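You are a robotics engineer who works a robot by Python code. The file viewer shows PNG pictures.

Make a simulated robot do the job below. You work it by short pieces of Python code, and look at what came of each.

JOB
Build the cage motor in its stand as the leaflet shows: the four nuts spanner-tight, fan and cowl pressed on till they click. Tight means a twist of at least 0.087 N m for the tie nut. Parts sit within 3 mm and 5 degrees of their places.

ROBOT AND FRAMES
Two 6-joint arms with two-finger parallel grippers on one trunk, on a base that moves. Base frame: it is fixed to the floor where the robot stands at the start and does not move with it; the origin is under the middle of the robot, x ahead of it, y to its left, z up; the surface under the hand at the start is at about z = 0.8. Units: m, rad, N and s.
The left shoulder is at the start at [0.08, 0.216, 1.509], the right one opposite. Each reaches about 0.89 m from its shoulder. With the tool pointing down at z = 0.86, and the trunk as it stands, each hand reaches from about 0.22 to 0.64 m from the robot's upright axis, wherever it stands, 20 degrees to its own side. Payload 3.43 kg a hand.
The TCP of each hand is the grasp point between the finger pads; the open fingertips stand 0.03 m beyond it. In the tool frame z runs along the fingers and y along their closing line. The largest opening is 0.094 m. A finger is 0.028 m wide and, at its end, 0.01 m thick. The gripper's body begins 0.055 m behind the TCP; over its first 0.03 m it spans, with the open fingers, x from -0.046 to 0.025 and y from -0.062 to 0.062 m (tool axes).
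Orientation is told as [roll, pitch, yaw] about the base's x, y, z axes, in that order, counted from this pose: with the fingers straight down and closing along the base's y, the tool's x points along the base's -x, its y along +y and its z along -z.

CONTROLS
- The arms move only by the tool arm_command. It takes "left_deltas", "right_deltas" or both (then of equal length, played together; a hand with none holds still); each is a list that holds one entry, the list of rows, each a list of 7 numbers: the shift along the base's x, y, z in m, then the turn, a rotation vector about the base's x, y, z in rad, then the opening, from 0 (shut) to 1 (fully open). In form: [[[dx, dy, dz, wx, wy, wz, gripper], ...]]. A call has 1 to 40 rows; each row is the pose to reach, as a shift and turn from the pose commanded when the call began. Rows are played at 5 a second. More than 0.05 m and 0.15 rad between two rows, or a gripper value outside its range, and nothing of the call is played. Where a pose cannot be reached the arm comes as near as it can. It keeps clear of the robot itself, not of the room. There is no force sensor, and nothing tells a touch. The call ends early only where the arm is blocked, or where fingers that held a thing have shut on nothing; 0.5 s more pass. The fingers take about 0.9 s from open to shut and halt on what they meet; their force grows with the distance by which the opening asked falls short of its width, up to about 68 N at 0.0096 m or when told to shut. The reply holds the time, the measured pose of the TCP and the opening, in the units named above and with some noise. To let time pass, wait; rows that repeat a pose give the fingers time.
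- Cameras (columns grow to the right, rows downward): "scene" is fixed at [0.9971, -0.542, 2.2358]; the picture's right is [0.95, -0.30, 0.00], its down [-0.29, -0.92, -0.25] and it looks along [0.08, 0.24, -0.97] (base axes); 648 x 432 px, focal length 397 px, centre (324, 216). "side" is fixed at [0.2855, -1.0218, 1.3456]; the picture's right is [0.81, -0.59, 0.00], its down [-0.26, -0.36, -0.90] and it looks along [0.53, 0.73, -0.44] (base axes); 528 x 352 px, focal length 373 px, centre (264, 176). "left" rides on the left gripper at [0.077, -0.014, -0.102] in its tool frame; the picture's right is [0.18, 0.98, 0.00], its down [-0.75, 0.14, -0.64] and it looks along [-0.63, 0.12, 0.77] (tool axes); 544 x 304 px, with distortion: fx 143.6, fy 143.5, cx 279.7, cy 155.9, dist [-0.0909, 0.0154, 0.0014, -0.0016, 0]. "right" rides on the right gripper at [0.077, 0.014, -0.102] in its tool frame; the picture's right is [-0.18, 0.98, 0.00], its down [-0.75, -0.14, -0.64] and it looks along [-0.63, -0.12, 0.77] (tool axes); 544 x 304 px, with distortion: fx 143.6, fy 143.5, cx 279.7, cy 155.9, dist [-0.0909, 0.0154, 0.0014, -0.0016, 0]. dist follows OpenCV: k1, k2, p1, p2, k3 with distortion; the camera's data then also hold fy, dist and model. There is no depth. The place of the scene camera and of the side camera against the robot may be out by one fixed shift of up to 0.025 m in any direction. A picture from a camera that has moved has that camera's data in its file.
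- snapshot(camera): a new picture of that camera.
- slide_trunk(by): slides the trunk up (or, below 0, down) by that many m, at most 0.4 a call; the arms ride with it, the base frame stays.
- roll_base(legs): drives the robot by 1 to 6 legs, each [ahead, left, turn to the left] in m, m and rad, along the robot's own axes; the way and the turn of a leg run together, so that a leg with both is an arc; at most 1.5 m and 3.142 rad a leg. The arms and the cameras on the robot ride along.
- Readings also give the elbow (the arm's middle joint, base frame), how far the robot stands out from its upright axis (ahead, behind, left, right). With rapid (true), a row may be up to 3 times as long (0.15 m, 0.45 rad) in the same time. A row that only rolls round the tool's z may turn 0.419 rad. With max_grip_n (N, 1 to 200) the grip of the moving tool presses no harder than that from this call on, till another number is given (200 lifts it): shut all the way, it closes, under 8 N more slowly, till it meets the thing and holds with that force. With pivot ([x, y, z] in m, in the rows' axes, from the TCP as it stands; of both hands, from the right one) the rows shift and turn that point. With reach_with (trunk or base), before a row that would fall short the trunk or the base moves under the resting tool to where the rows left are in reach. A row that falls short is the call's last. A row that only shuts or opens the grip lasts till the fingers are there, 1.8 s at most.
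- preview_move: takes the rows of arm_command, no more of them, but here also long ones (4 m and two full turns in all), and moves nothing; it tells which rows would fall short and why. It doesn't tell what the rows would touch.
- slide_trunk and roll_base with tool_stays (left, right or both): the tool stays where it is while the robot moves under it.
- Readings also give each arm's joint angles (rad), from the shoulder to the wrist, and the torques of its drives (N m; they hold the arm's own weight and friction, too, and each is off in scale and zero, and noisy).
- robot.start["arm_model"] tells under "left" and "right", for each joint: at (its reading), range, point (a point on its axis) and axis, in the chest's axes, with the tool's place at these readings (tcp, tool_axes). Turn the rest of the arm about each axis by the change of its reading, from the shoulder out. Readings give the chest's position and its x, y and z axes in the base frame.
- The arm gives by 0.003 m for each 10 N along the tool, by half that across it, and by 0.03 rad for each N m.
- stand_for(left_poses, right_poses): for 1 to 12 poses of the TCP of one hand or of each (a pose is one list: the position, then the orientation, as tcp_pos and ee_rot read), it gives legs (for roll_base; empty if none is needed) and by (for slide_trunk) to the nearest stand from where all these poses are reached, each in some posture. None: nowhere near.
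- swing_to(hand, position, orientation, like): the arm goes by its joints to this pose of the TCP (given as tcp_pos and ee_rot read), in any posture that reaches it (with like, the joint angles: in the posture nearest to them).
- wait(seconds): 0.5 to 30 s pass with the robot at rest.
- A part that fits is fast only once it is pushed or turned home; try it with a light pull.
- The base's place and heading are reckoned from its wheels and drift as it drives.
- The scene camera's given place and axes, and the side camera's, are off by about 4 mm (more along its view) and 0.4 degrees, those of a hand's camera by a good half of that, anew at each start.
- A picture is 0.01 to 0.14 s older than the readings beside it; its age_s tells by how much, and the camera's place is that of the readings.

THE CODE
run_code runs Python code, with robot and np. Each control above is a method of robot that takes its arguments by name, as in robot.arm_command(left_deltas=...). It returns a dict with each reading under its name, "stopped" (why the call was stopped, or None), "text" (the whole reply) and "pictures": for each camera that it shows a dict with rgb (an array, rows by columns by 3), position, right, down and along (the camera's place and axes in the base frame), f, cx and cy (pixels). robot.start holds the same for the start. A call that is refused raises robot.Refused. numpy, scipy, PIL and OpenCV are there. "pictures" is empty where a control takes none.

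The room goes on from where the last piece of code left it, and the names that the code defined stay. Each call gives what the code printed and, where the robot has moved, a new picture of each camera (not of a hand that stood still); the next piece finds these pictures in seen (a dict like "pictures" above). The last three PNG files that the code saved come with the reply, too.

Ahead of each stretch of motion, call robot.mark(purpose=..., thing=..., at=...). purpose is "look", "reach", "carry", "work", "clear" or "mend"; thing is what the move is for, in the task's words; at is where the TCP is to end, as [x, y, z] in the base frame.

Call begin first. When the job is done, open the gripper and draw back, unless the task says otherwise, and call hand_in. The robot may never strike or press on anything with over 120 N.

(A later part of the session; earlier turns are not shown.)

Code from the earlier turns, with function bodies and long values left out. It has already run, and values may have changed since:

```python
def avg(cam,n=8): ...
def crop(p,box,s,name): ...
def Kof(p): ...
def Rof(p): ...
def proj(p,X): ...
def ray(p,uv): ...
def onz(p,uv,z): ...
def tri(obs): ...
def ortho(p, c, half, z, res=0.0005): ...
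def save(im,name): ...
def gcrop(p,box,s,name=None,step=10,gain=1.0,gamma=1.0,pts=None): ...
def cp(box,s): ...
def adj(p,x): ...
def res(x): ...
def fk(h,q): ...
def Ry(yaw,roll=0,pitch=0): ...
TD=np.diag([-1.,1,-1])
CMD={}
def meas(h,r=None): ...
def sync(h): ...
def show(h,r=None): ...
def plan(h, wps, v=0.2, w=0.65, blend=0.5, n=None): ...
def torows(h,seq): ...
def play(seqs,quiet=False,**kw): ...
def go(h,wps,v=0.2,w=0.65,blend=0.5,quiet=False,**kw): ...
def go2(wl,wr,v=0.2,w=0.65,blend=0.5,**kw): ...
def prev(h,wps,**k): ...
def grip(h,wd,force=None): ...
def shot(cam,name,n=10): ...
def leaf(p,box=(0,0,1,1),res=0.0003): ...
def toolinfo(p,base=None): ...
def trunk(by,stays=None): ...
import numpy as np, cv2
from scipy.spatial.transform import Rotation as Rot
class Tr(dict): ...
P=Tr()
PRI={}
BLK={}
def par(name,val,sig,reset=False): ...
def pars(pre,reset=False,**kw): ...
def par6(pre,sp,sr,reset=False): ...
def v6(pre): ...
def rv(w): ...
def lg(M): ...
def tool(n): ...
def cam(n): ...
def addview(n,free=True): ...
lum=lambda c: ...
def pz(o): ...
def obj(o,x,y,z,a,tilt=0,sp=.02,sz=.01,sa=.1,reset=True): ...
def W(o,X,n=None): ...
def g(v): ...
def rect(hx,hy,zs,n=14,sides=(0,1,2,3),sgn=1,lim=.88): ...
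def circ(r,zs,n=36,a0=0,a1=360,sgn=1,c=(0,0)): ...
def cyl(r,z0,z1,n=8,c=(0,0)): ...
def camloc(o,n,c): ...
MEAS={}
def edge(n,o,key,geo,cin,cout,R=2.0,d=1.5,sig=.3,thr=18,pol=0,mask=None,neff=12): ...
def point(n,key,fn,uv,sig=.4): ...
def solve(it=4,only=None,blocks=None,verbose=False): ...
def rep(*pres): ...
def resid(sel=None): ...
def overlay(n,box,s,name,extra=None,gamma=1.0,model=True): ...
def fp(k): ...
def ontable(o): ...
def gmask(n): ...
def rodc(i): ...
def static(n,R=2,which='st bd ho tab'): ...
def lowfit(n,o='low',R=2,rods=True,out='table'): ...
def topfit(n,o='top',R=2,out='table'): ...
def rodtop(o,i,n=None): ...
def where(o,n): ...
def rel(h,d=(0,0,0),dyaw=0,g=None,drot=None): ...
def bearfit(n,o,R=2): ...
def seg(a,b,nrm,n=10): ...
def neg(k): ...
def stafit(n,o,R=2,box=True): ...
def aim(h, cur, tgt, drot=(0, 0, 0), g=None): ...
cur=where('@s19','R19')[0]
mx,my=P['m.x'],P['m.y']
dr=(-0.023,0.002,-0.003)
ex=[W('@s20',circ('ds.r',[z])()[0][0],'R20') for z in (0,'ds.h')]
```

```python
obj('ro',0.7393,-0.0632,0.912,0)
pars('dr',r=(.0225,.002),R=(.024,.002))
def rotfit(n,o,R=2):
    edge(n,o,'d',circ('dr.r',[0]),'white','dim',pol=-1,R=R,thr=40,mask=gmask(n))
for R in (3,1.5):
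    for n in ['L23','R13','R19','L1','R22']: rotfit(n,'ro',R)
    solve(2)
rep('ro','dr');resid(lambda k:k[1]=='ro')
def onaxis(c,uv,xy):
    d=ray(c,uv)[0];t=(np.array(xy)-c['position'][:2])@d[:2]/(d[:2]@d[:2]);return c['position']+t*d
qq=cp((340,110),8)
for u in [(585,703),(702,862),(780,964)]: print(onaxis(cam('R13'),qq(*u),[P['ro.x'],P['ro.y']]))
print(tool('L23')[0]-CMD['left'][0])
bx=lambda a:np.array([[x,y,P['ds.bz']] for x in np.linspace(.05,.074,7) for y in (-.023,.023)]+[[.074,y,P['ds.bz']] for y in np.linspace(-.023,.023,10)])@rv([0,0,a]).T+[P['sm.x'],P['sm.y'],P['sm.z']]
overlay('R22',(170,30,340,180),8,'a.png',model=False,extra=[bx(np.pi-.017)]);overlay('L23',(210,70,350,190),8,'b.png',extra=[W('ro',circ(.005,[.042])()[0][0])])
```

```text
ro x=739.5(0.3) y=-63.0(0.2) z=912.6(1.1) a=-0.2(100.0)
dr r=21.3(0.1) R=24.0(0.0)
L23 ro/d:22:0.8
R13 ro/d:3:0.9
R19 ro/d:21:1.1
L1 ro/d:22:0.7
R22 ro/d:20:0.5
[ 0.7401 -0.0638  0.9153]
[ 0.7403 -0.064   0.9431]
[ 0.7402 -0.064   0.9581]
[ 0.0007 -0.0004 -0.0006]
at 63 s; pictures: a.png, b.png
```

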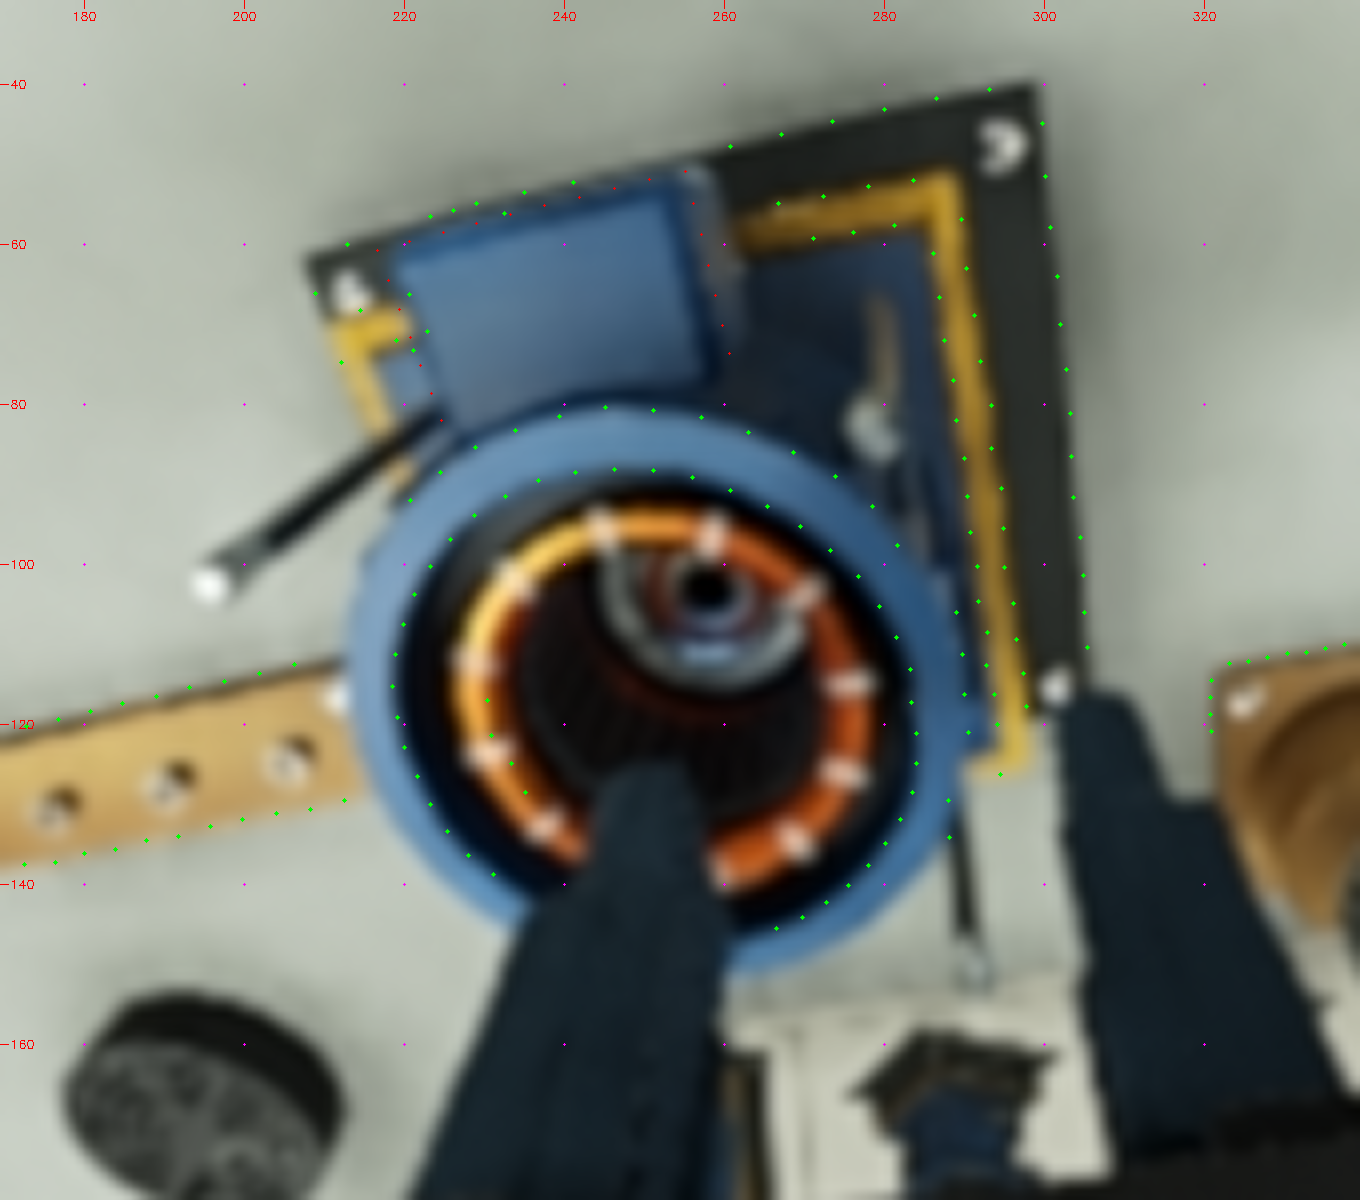

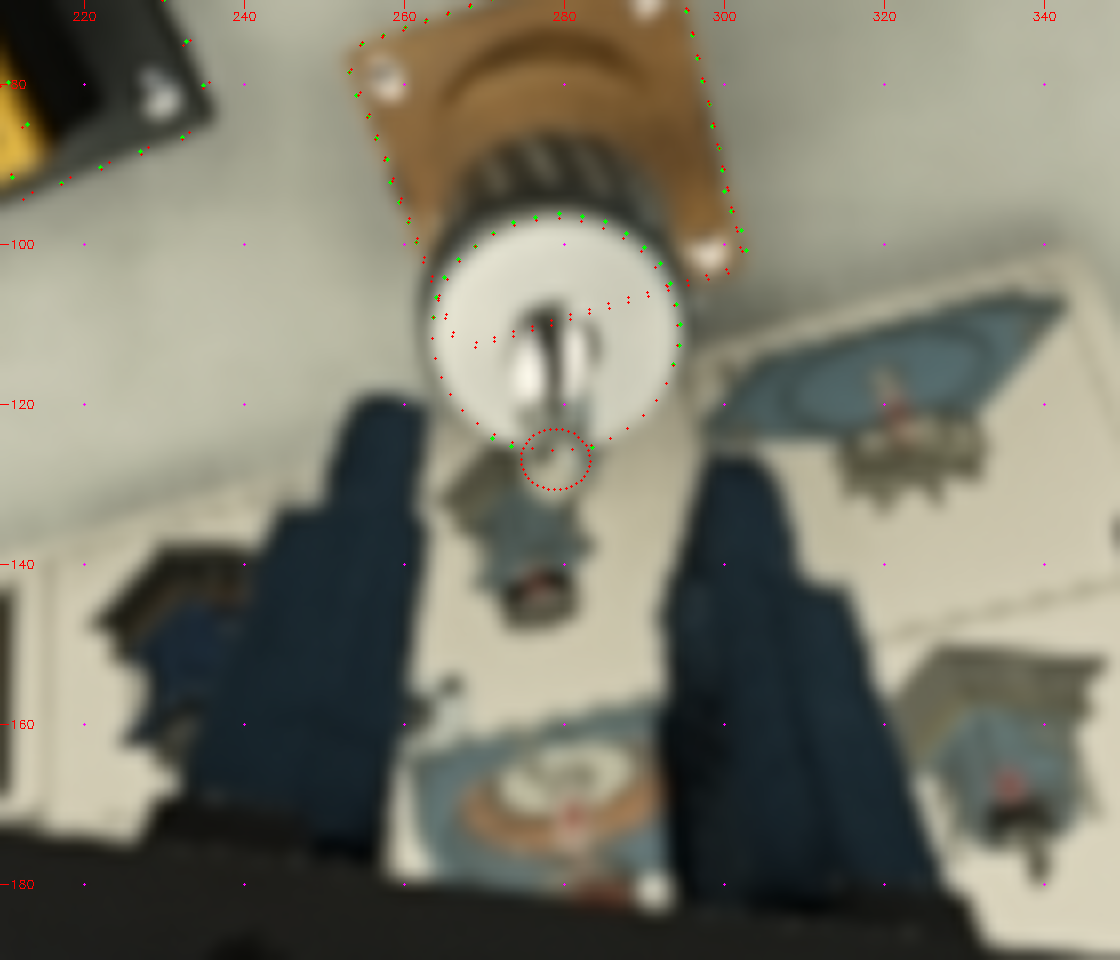

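```python
def drop(pred):
    for k in list(BLK):
        if pred(k): BLK.pop(k);MEAS.pop(k,None)
drop(lambda k:k[0]=='R22' and k[1]=='sm' and k[2][0]=='b')
go('left',[rel('left',(.0003,.0005,0.9495-1.0))],v=0.08)
grip('left',0,60)
shot('left','L24');addview('L24',False)
robot.mark(purpose='carry',thing='rotor',at=[mx,my,0.962])
go('left',[rel('left',(0,0,.045)),rel('left',(0,0,.10))],v=0.07)
shot('left','L25');addview('L25',False);shot('side','D25');shot('right','R25');addview('R25')
for n in ['24','25']:
    obj('@r'+n,0,0,-0.0365,0,tilt=.01);PRI[f'@r{n}.y']=(0,.0002)
for R in (3,1.5):
    for n in ['24','25']: static('L'+n,R);rotfit('L'+n,'@r'+n,R)
    solve(2)
rep('@r24','@r25');print(where('@r24','L24'),where('@r25','L25'))
ax=W('@r25',[[0,0,z] for z in (0,-.05,-.1,-.11)],'L25')
overlay('L25',(210,70,350,190),8,'a.png',model=False);overlay('D25',(160,100,230,190),10,'b.png',extra=[ax]);overlay('R25',(400,40,544,200),7,'c.png',extra=[ax])
```

```text
t=64.2 left pos [ 0.7397 -0.0623  0.9487] rot [ 0.001 -0.003 -0.499] open 0.034 err mm [ 0.9  0.4 -0.8] erot [-0.0006 -0.0031  0.001 ] stopped None
   q [-0.532, 0.333, 0.0, 1.276, -0.002, -1.607, 0.031] tau [-0.55, 14.99, 0.72, 5.79, -0.02, 0.17, 0.27] chest [0.2508, -0.0404, 1.5093]
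t=65.3 left pos [ 0.74   -0.0626  0.9488] rot [ 0.001 -0.001 -0.499] open 0.0108 err mm [ 1.2  0.1 -0.7] erot [ 0.0004 -0.0014  0.001 ] stopped None
   q [-0.532, 0.337, 0.0, 1.272, -0.002, -1.607, 0.03] tau [0.13, 14.97, 0.54, 6.01, -0.07, -0.01, 0.25] chest [0.2507, -0.0404, 1.5093]
t=68.3 left pos [ 0.7378 -0.0642  1.0478] rot [ 0.001 -0.001 -0.499] open 0.0108 err mm [-1.  -1.5 -1.7] erot [ 0.0004 -0.0014  0.001 ] stopped None
   q [-0.538, 0.356, 0.0, 1.559, -0.002, -1.913, 0.035] tau [-0.39, 18.91, 0.57, 8.63, -0.14, -0.03, 0.22] chest [0.2521, -0.0394, 1.5081]
@r24 x=-0.6(1.0) y=-0.0(0.2) z=-37.3(2.4) a=0.4(100.0) rx=1.9(9.9) ry=0.7(10.0)
@r25 x=-0.9(1.1) y=0.0(0.1) z=-36.1(2.6) a=0.2(100.0) rx=0.1(9.9) ry=-0.1(10.0)
(array([ 0.7387, -0.0624,  0.9116]), array([ 0.0029, -0.0008, -0.4987])) (array([ 0.7372, -0.0638,  1.0127]), array([ 0.0009, -0.0009, -0.4985]))
at 68 s; pictures: scene, left, side, a.png, b.png, c.png
```

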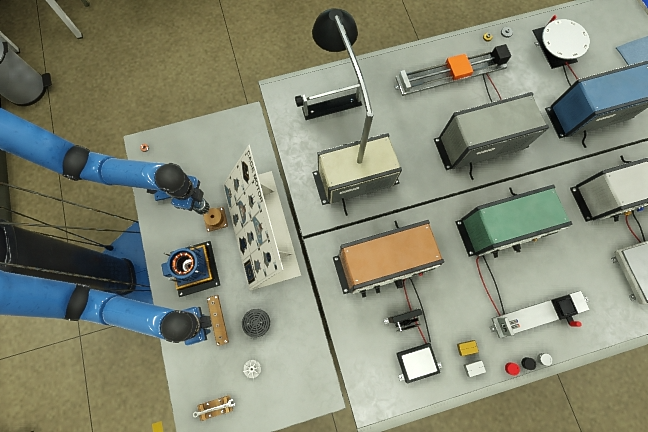

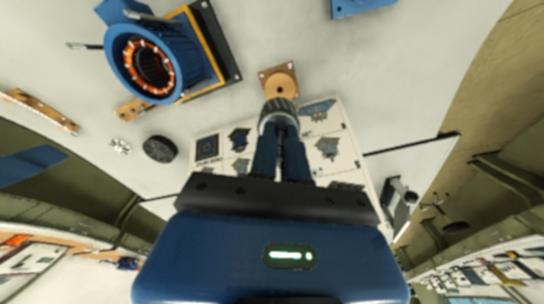

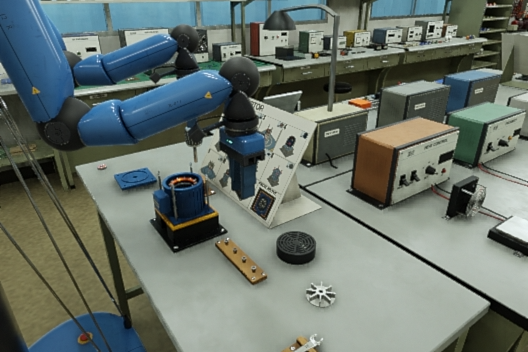

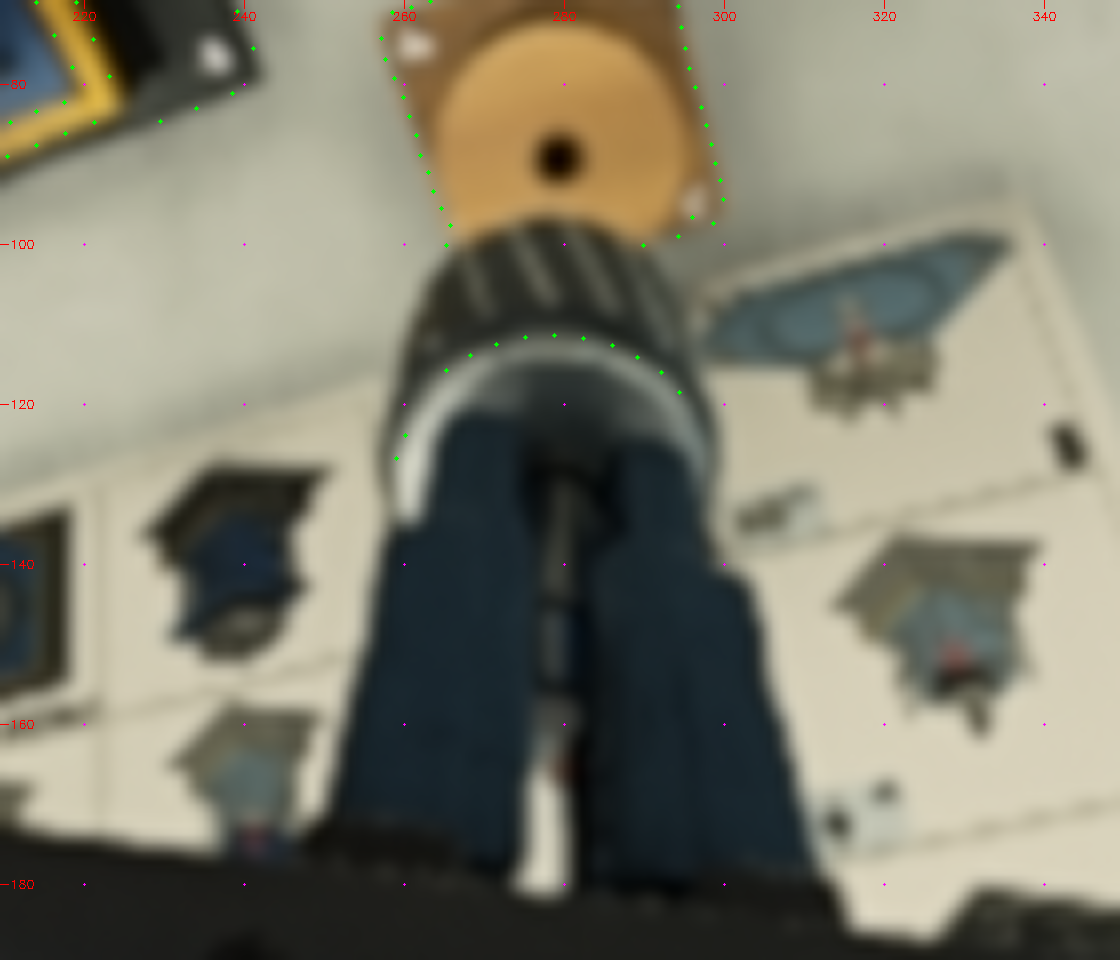

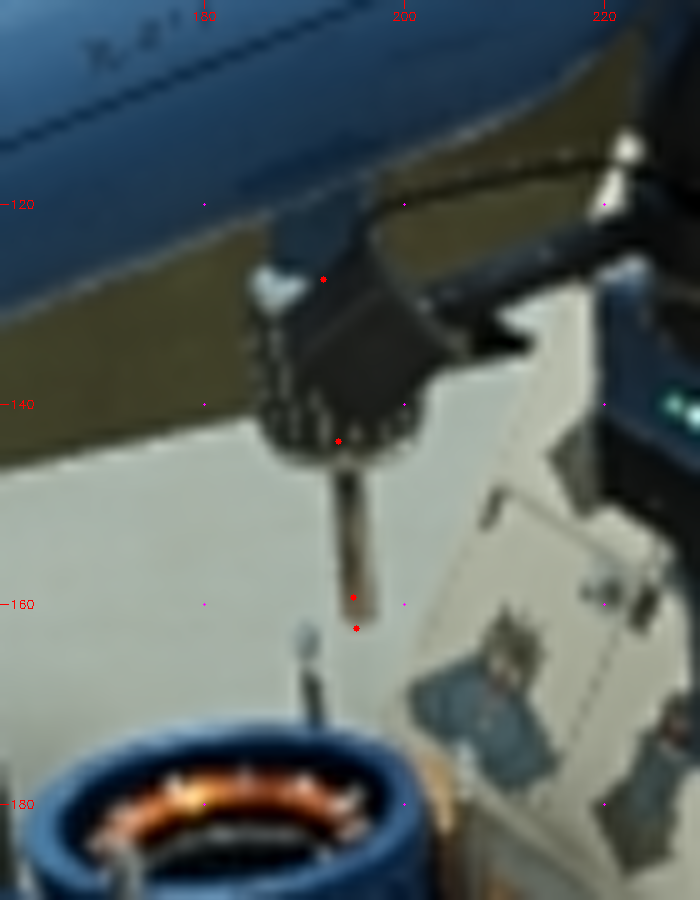

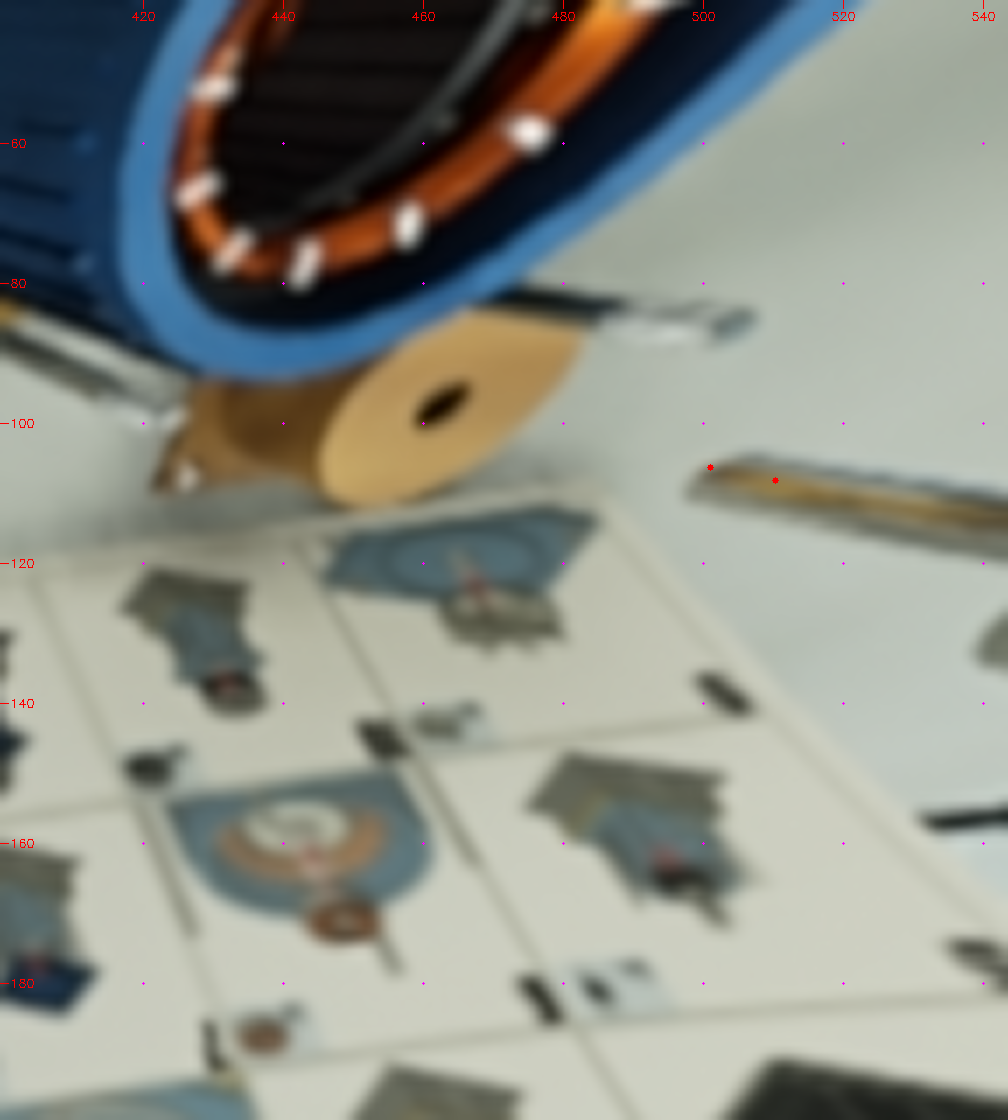

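```python
wp=[([0.733,-0.15,1.092],None,None),([0.712,-0.218,1.102],None,None),([0.662,-0.221,1.098],None,None),([mx,my+.0005,1.084],None,None)]
prev('left',wp,v=0.12)
go('left',wp,v=0.12)
shot('left','L26');addview('L26',False);shot('side','D26');shot('right','R26');addview('R26');shot('scene','S26')
obj('@r26',0,0,-0.0365,0,tilt=.015,sz=.001);PRI['@r26.y']=(0,.0002);PRI['@r26.rx']=(0,.004)
for R in (3,1.5):
    for n in ['L26','R26','R25']: static(n,R);stafit(n,'sm',R,box=False)
    rotfit('L26','@r26',R);solve(2)
rep('@r26');print(where('@r26','L26'))
ax=W('@r26',[[0,0,z] for z in (0,-.05,-.08,-.108)],'L26');print(ax)
overlay('L26',(210,50,350,190),7,'a.png',model=False);overlay('D26',(150,100,220,190),10,'b.png',extra=[ax]);overlay('R26',(400,0,544,130),8,'c.png',extra=[ax],model=False)
```

```text
every row is in reach
t=72.0 left pos [ 0.6277 -0.2216  1.0836] rot [ 0.001 -0.001 -0.499] open 0.0108 err mm [ 0.3 -1.  -0.4] erot [ 0.0004 -0.0014  0.001 ] stopped None
   q [-0.935, 0.443, 0.0, 1.534, -0.002, -1.977, 0.431] tau [-0.01, 20.64, 0.48, 8.31, -0.01, 0.03, 0.21] chest [0.2519, -0.0398, 1.5081]
@r26 x=-1.0(0.7) y=0.1(0.1) z=-36.5(0.9) a=0.2(100.0) rx=0.1(4.0) ry=-0.5(14.8)
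(array([ 0.6261, -0.2207,  1.0472]), array([ 0.0018, -0.0009, -0.499 ]))
[[ 0.6261 -0.2207  1.0472]
 [ 0.6262 -0.2207  0.9972]
 [ 0.6262 -0.2206  0.9672]
 [ 0.6263 -0.2206  0.9392]]
at 72 s; pictures: scene, left, side, a.png, b.png, c.png
```

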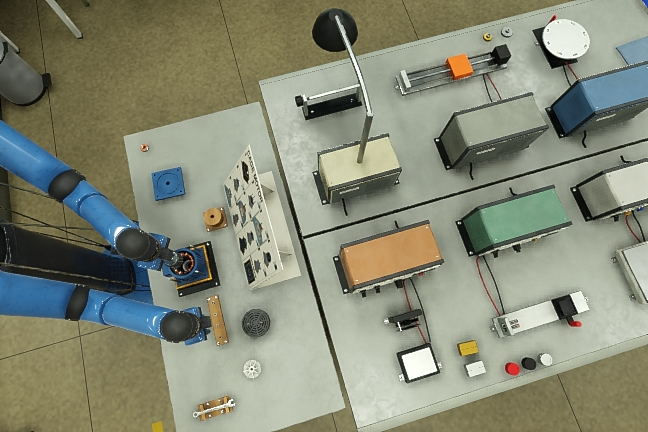

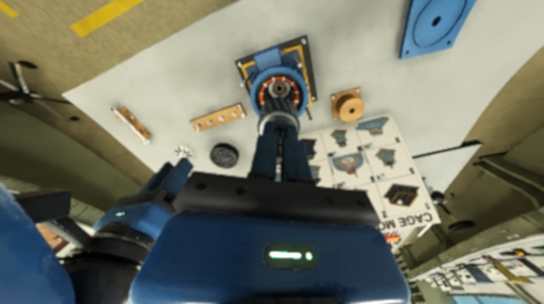

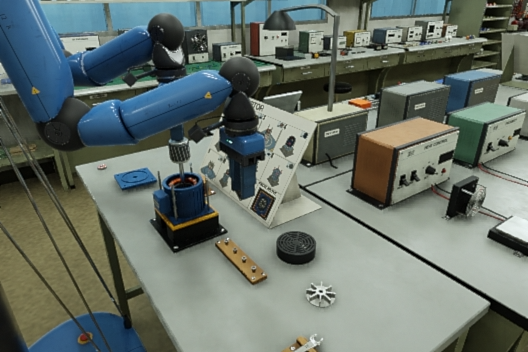

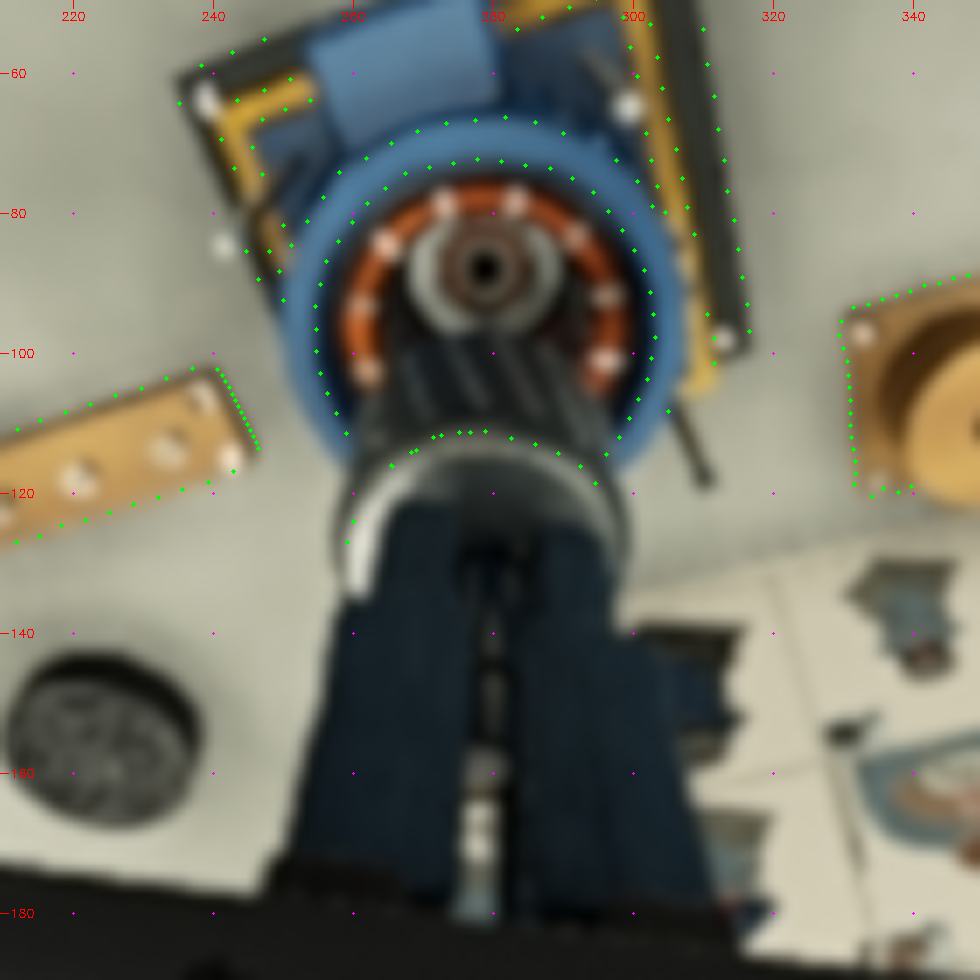

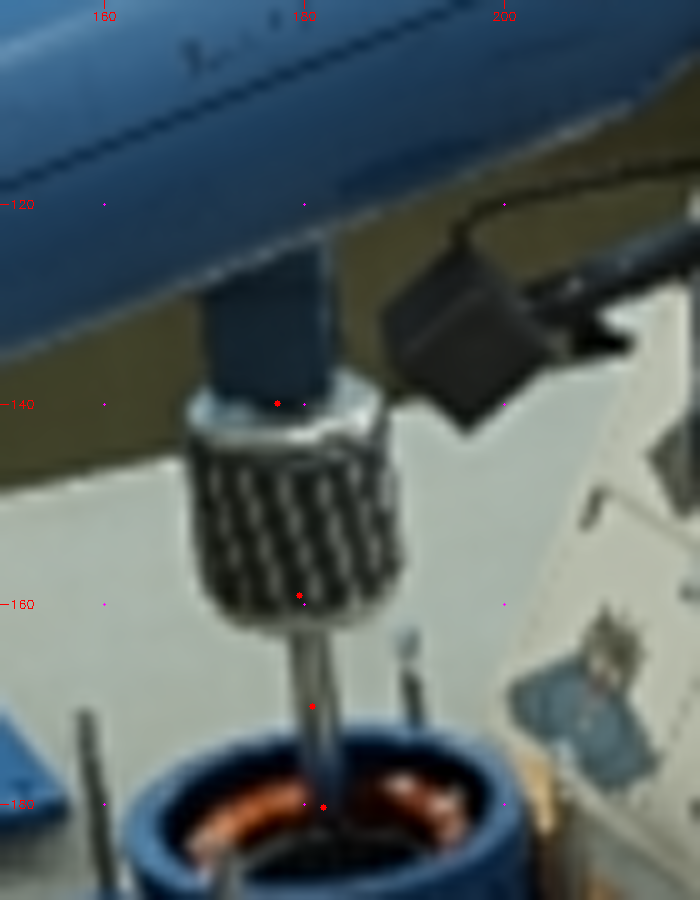

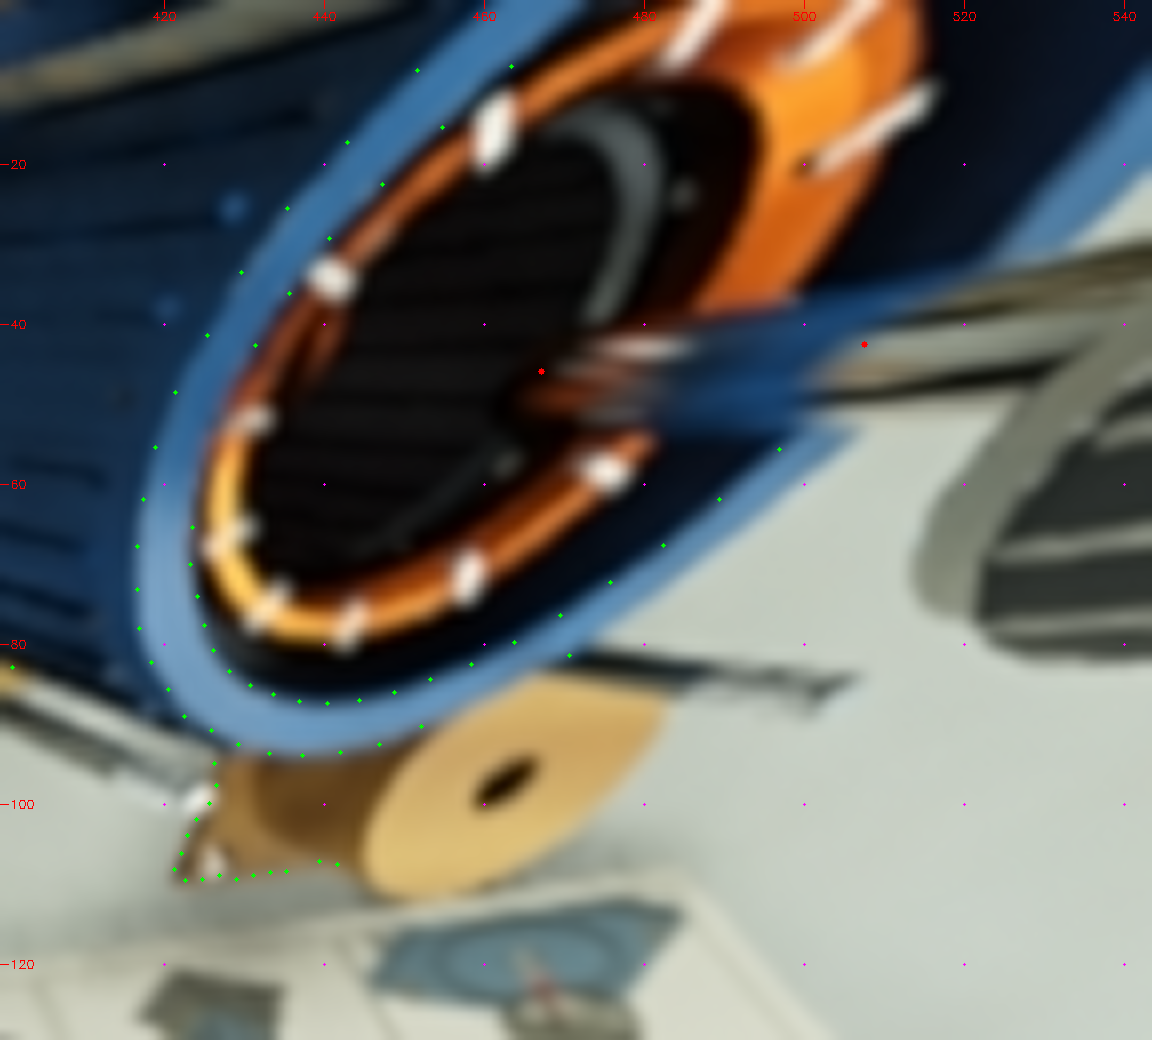

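```python
drop(lambda k:k[1]=='@r26')
par('dr.s',.006,.0003)
def intool(X,n):
    t,M=tool(n);return (M@TD).T@(X-t)
def rotworld(i,z):
    o='rw'+i;obj(o,mx-.001,my,z,0,tilt=.015,sz=.001)
    BLK[('con',o)]=lambda:np.array([intool(W(o,[0,0,.02]),'L'+i)[1]/.0002,intool(W(o,[0,0,-.1]),'L'+i)[1]/.0006])
    for R in (2.5,1.5):
        rotfit('L'+i,o,R)
        edge('L'+i,o,'body',cyl('dr.R',-.045,-.007),'any','any',R=R,pol=1,thr=25)
        edge('R'+i,o,'sh',cyl('dr.s',-.10,-.06,n=16),'any','any',R=R,thr=40)
        edge('R'+i,o,'body',cyl('dr.R',-.045,-.007),'any','any',R=R,pol=1,thr=40)
        edge('D'+i,o,'sh',cyl('dr.s',-.085,-.065),'any','table',R=1.5,pol=1,thr=25,d=1.1)
        edge('D'+i,o,'body',cyl('dr.R',-.045,-.012),'any','table',R=1.5,pol=1,thr=25)
        solve(2)
    rep(o,'dr','m','b15');resid(lambda k:k[1]==o);print(W(o,[[0,0,0],[0,0,-.108]]))
rotworld('26',1.0472)
```

```text
rw26 x=626.5(0.4) y=-221.2(0.3) z=1046.7(0.8) a=0.4(100.0) rx=-6.7(4.7) ry=-6.0(3.7)
dr r=21.3(0.1) R=24.5(0.1) s=5.6(0.1)
m x=627.3(0.3) y=-221.1(0.2) z=850.0(0.9) a=-16.8(1.6) rx=-2.1(1.5) ry=-3.1(1.5)
b15 x=627.5(0.3) y=-221.1(0.2) z=859.7(1.0) a=-0.0(100.0)
con rw26:2:0.8
L26 rw26/d:12:1.5 rw26/body:10:0.7
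R26 rw26/sh:10:0.8
D26 rw26/sh:16:0.7 rw26/body:16:0.7
[[ 0.6265 -0.2212  1.0467]
 [ 0.6271 -0.2219  0.9387]]
at 72 s; pictures: none, as the robot has not moved
```

```python
go('left',[rel('left',(.0005,.0003,-.03)),rel('left',(.0005,.0003,-.077))],v=0.04,blend=1.0)
shot('left','L27');addview('L27',False);shot('right','R27');addview('R27')
obj('@r27',0,0,-0.0365,0,tilt=.015,sz=.003);PRI['@r27.y']=(0,.0002)
for R in (3,1.5):
    static('L27',R);stafit('L27','sm',R,box=False);rotfit('L27','@r27',R);solve(2)
rep('@r27');print(where('@r27','L27'))
overlay('L27',(210,50,350,190),7,'a.png',model=False)
```

```text
t=75.3 left pos [ 0.628  -0.2211  1.0064] rot [ 0.002  0.001 -0.5  ] open 0.0108 err mm [ 0.1 -0.8 -0.6] erot [ 0.0022 -0.0001 -0.    ] stopped None
   q [-0.932, 0.405, 0.0, 1.349, 0.0, -1.756, 0.429] tau [0.92, 20.91, 0.74, 8.75, -0.21, 0.07, 0.19] chest [0.2518, -0.0397, 1.5081]
@r27 x=-1.2(0.9) y=0.1(0.1) z=-34.8(2.0) a=0.0(100.0) rx=-1.0(14.5) ry=1.0(14.9)
(array([ 0.627 , -0.2204,  0.9719]), array([ 0.0006,  0.0026, -0.4993]))
at 75 s; pictures: scene, left, side, a.png
```

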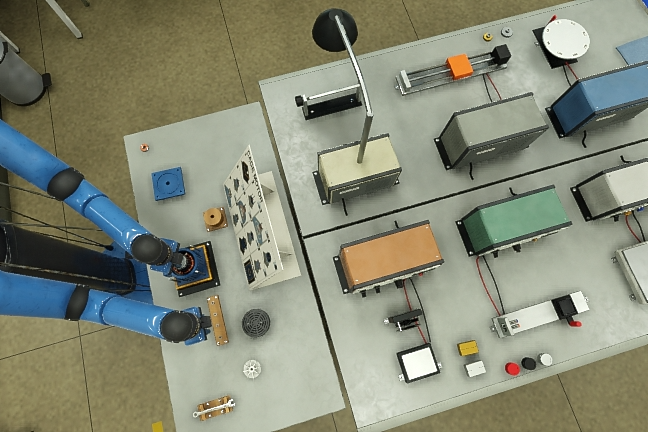

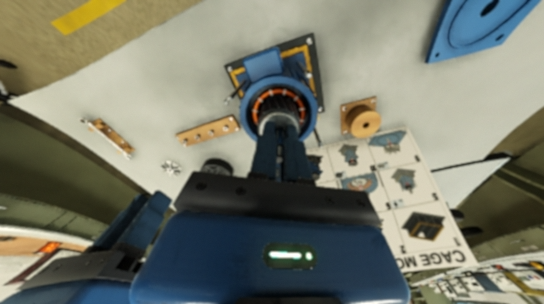

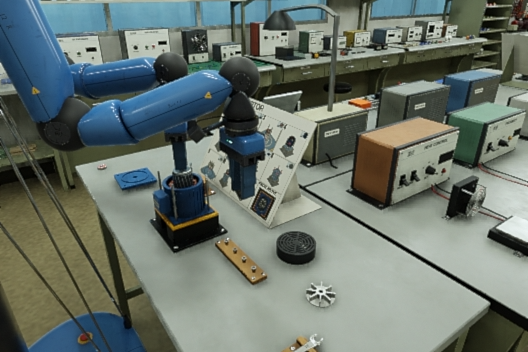

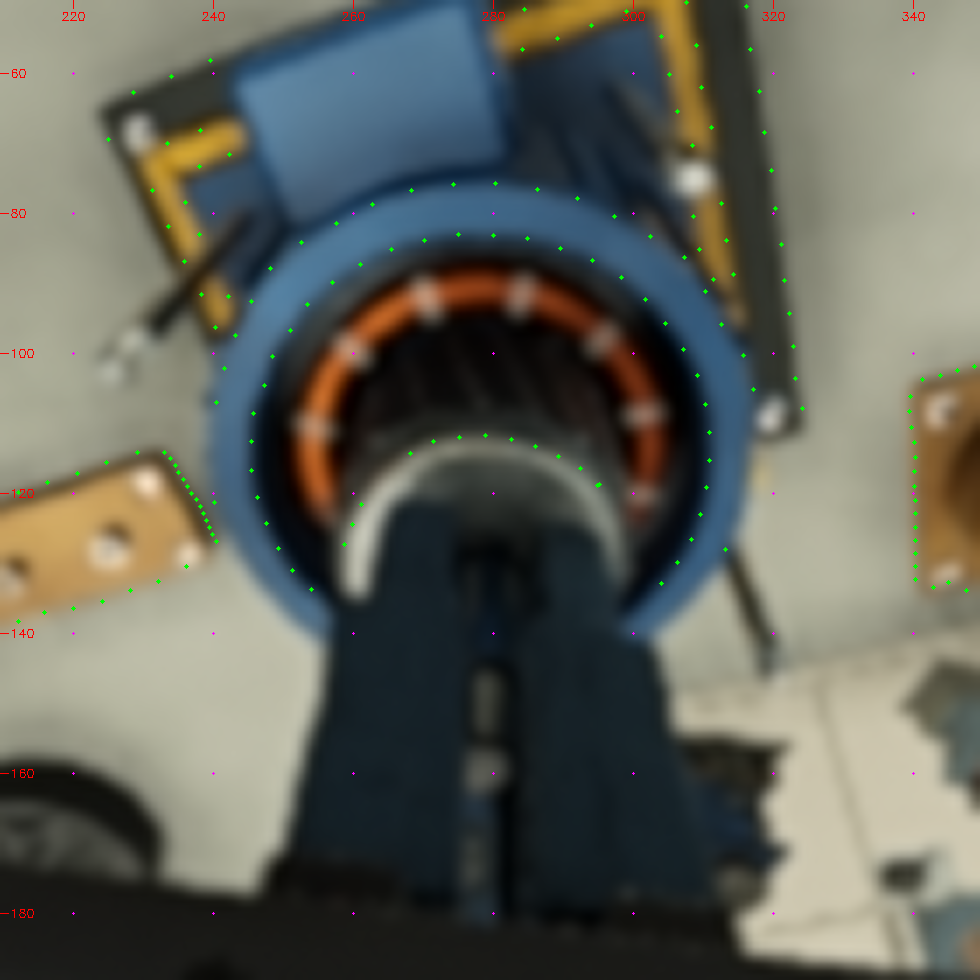

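```python
go('left',[rel('left',(0,0,0.9605-CMD['left'][0][2]))],v=0.035,blend=1.0)
shot('left','L28');addview('L28',False)
obj('@r28',0,0,-0.0365,0,tilt=.015,sz=.003);PRI['@r28.y']=(0,.0002)
for R in (3,1.5):
    static('L28',R);stafit('L28','sm',R,box=False);rotfit('L28','@r28',R);solve(2)
rep('@r28');print(where('@r28','L28'),tool('L28')[0])
overlay('L28',(210,50,350,190),7,'a.png',model=False)
```

```text
t=77.9 left pos [ 0.6274 -0.2198  0.9619] rot [ 0.002  0.001 -0.5  ] open 0.0108 err mm [-0.5  0.5  1.4] erot [ 0.0022 -0.0001 -0.    ] stopped None
   q [-0.932, 0.405, 0.0, 1.206, 0.0, -1.613, 0.429] tau [0.99, 20.01, 0.47, 8.29, -0.23, 0.57, 0.19] chest [0.2516, -0.0396, 1.5081]
@r28 x=0.0(0.0) y=0.0(0.0) z=-36.5(0.0) a=0.0(0.0) rx=0.0(0.0) ry=0.0(0.0)
(array([ 0.6278, -0.2205,  0.9243]), array([ 0.0008,  0.0011, -0.4994])) [ 0.6278 -0.2206  0.9608]
at 78 s; pictures: scene, left, side, a.png
```

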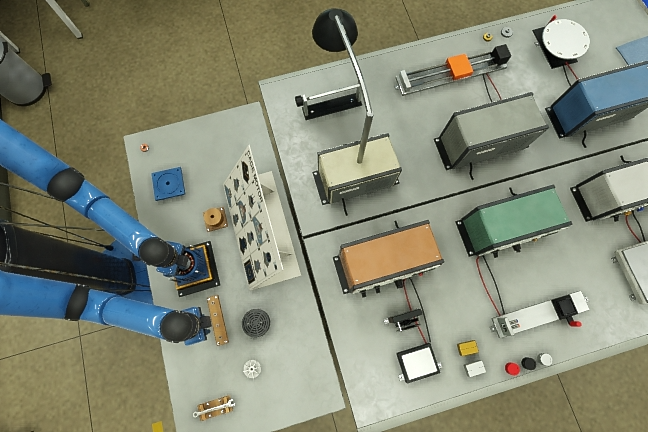

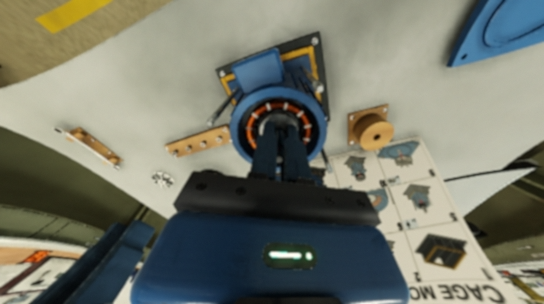

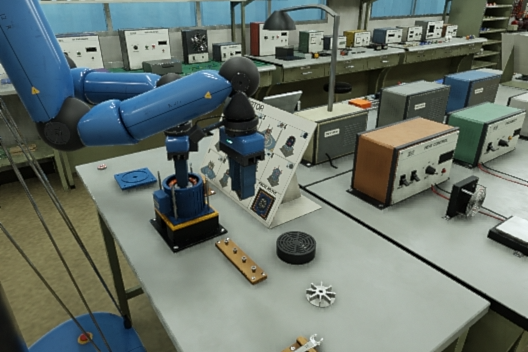

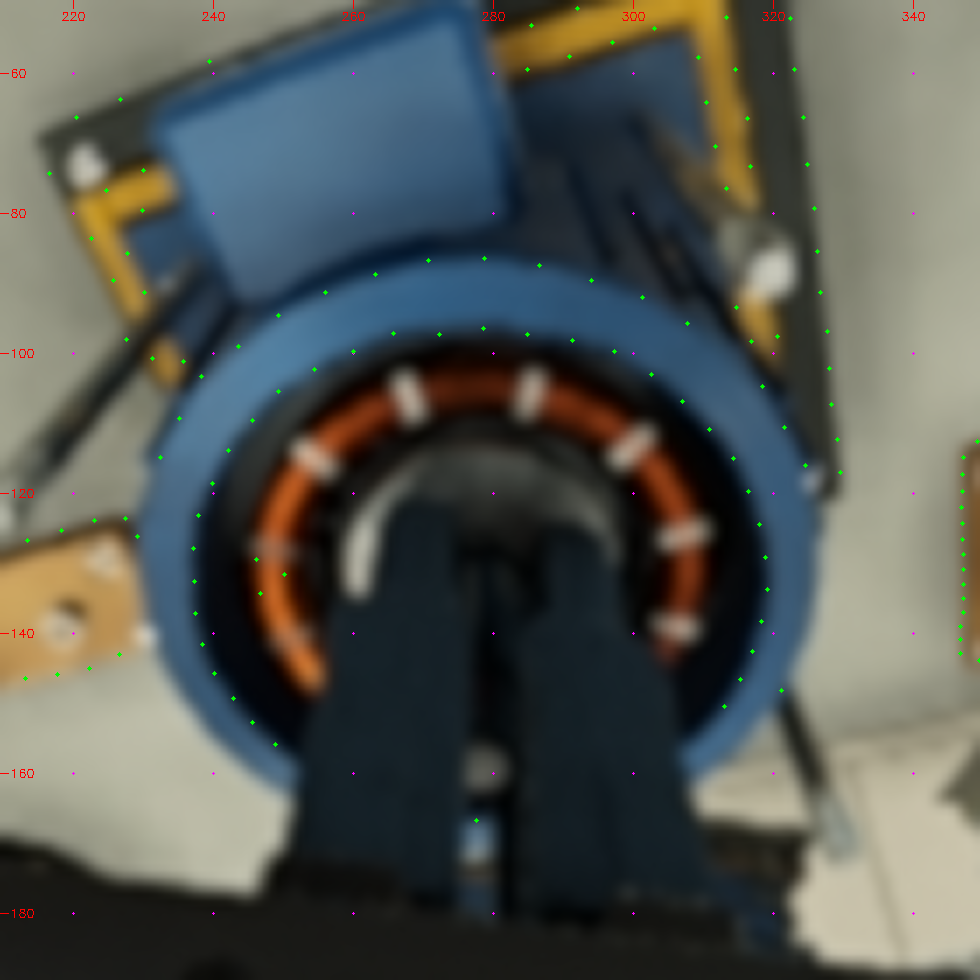

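```python
robot.mark(purpose='clear',thing='rotor',at=[mx,my,1.015])
play({'left':[(CMD['left'][0],CMD['left'][1],0.021/0.094)]},quiet=True)
go('left',[rel('left',(0,0,.02)),rel('left',(0,0,.054),g=0.046)],v=0.1)
shot('left','L29');addview('L29');shot('right','R29');addview('R29');shot('side','D29');shot('scene','S29')
obj('rm',mx,my,0.925,0)
for R in (3,1.5):
    for n in ['L29','R29']: static(n,R);stafit(n,'sm',R,box=False)
    rotfit('L29','rm',R);solve(2)
rep('rm','sm','p_bearL')
ax=W('rm',[[0,0,z] for z in (0,.03,.045)])
overlay('L29',(210,50,350,190),7,'a.png',model=False,extra=[ax]);overlay('R29',(400,0,544,130),8,'c.png',extra=[ax],model=False);overlay('D29',(150,150,220,230),10,'b.png',extra=[ax])
```

```text
t=80.3 left pos [ 0.6281 -0.2195  1.0138] rot [ 0.    -0.002 -0.499] open 0.0463 err mm [ 0.2  0.8 -0.7] erot [-0.001  -0.0018  0.001 ] stopped None
   q [-0.932, 0.403, 0.0, 1.375, 0.0, -1.775, 0.429] tau [-0.18, 16.64, 0.75, 5.74, -0.03, 0.08, 0.27] chest [0.2516, -0.0403, 1.5097]
rm x=630.3(0.7) y=-221.5(0.3) z=920.8(1.7) a=0.1(100.0)
sm x=627.8(0.4) y=-220.9(0.2) z=861.4(0.9) a=3193.6(18.7) rx=-3.1(1.9) ry=-7.5(2.8)
p_bearL x=541.7(0.7) y=301.2(1.2) z=809.1(1.6)
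at 80 s; pictures: scene, left, side, a.png, c.png, b.png
```

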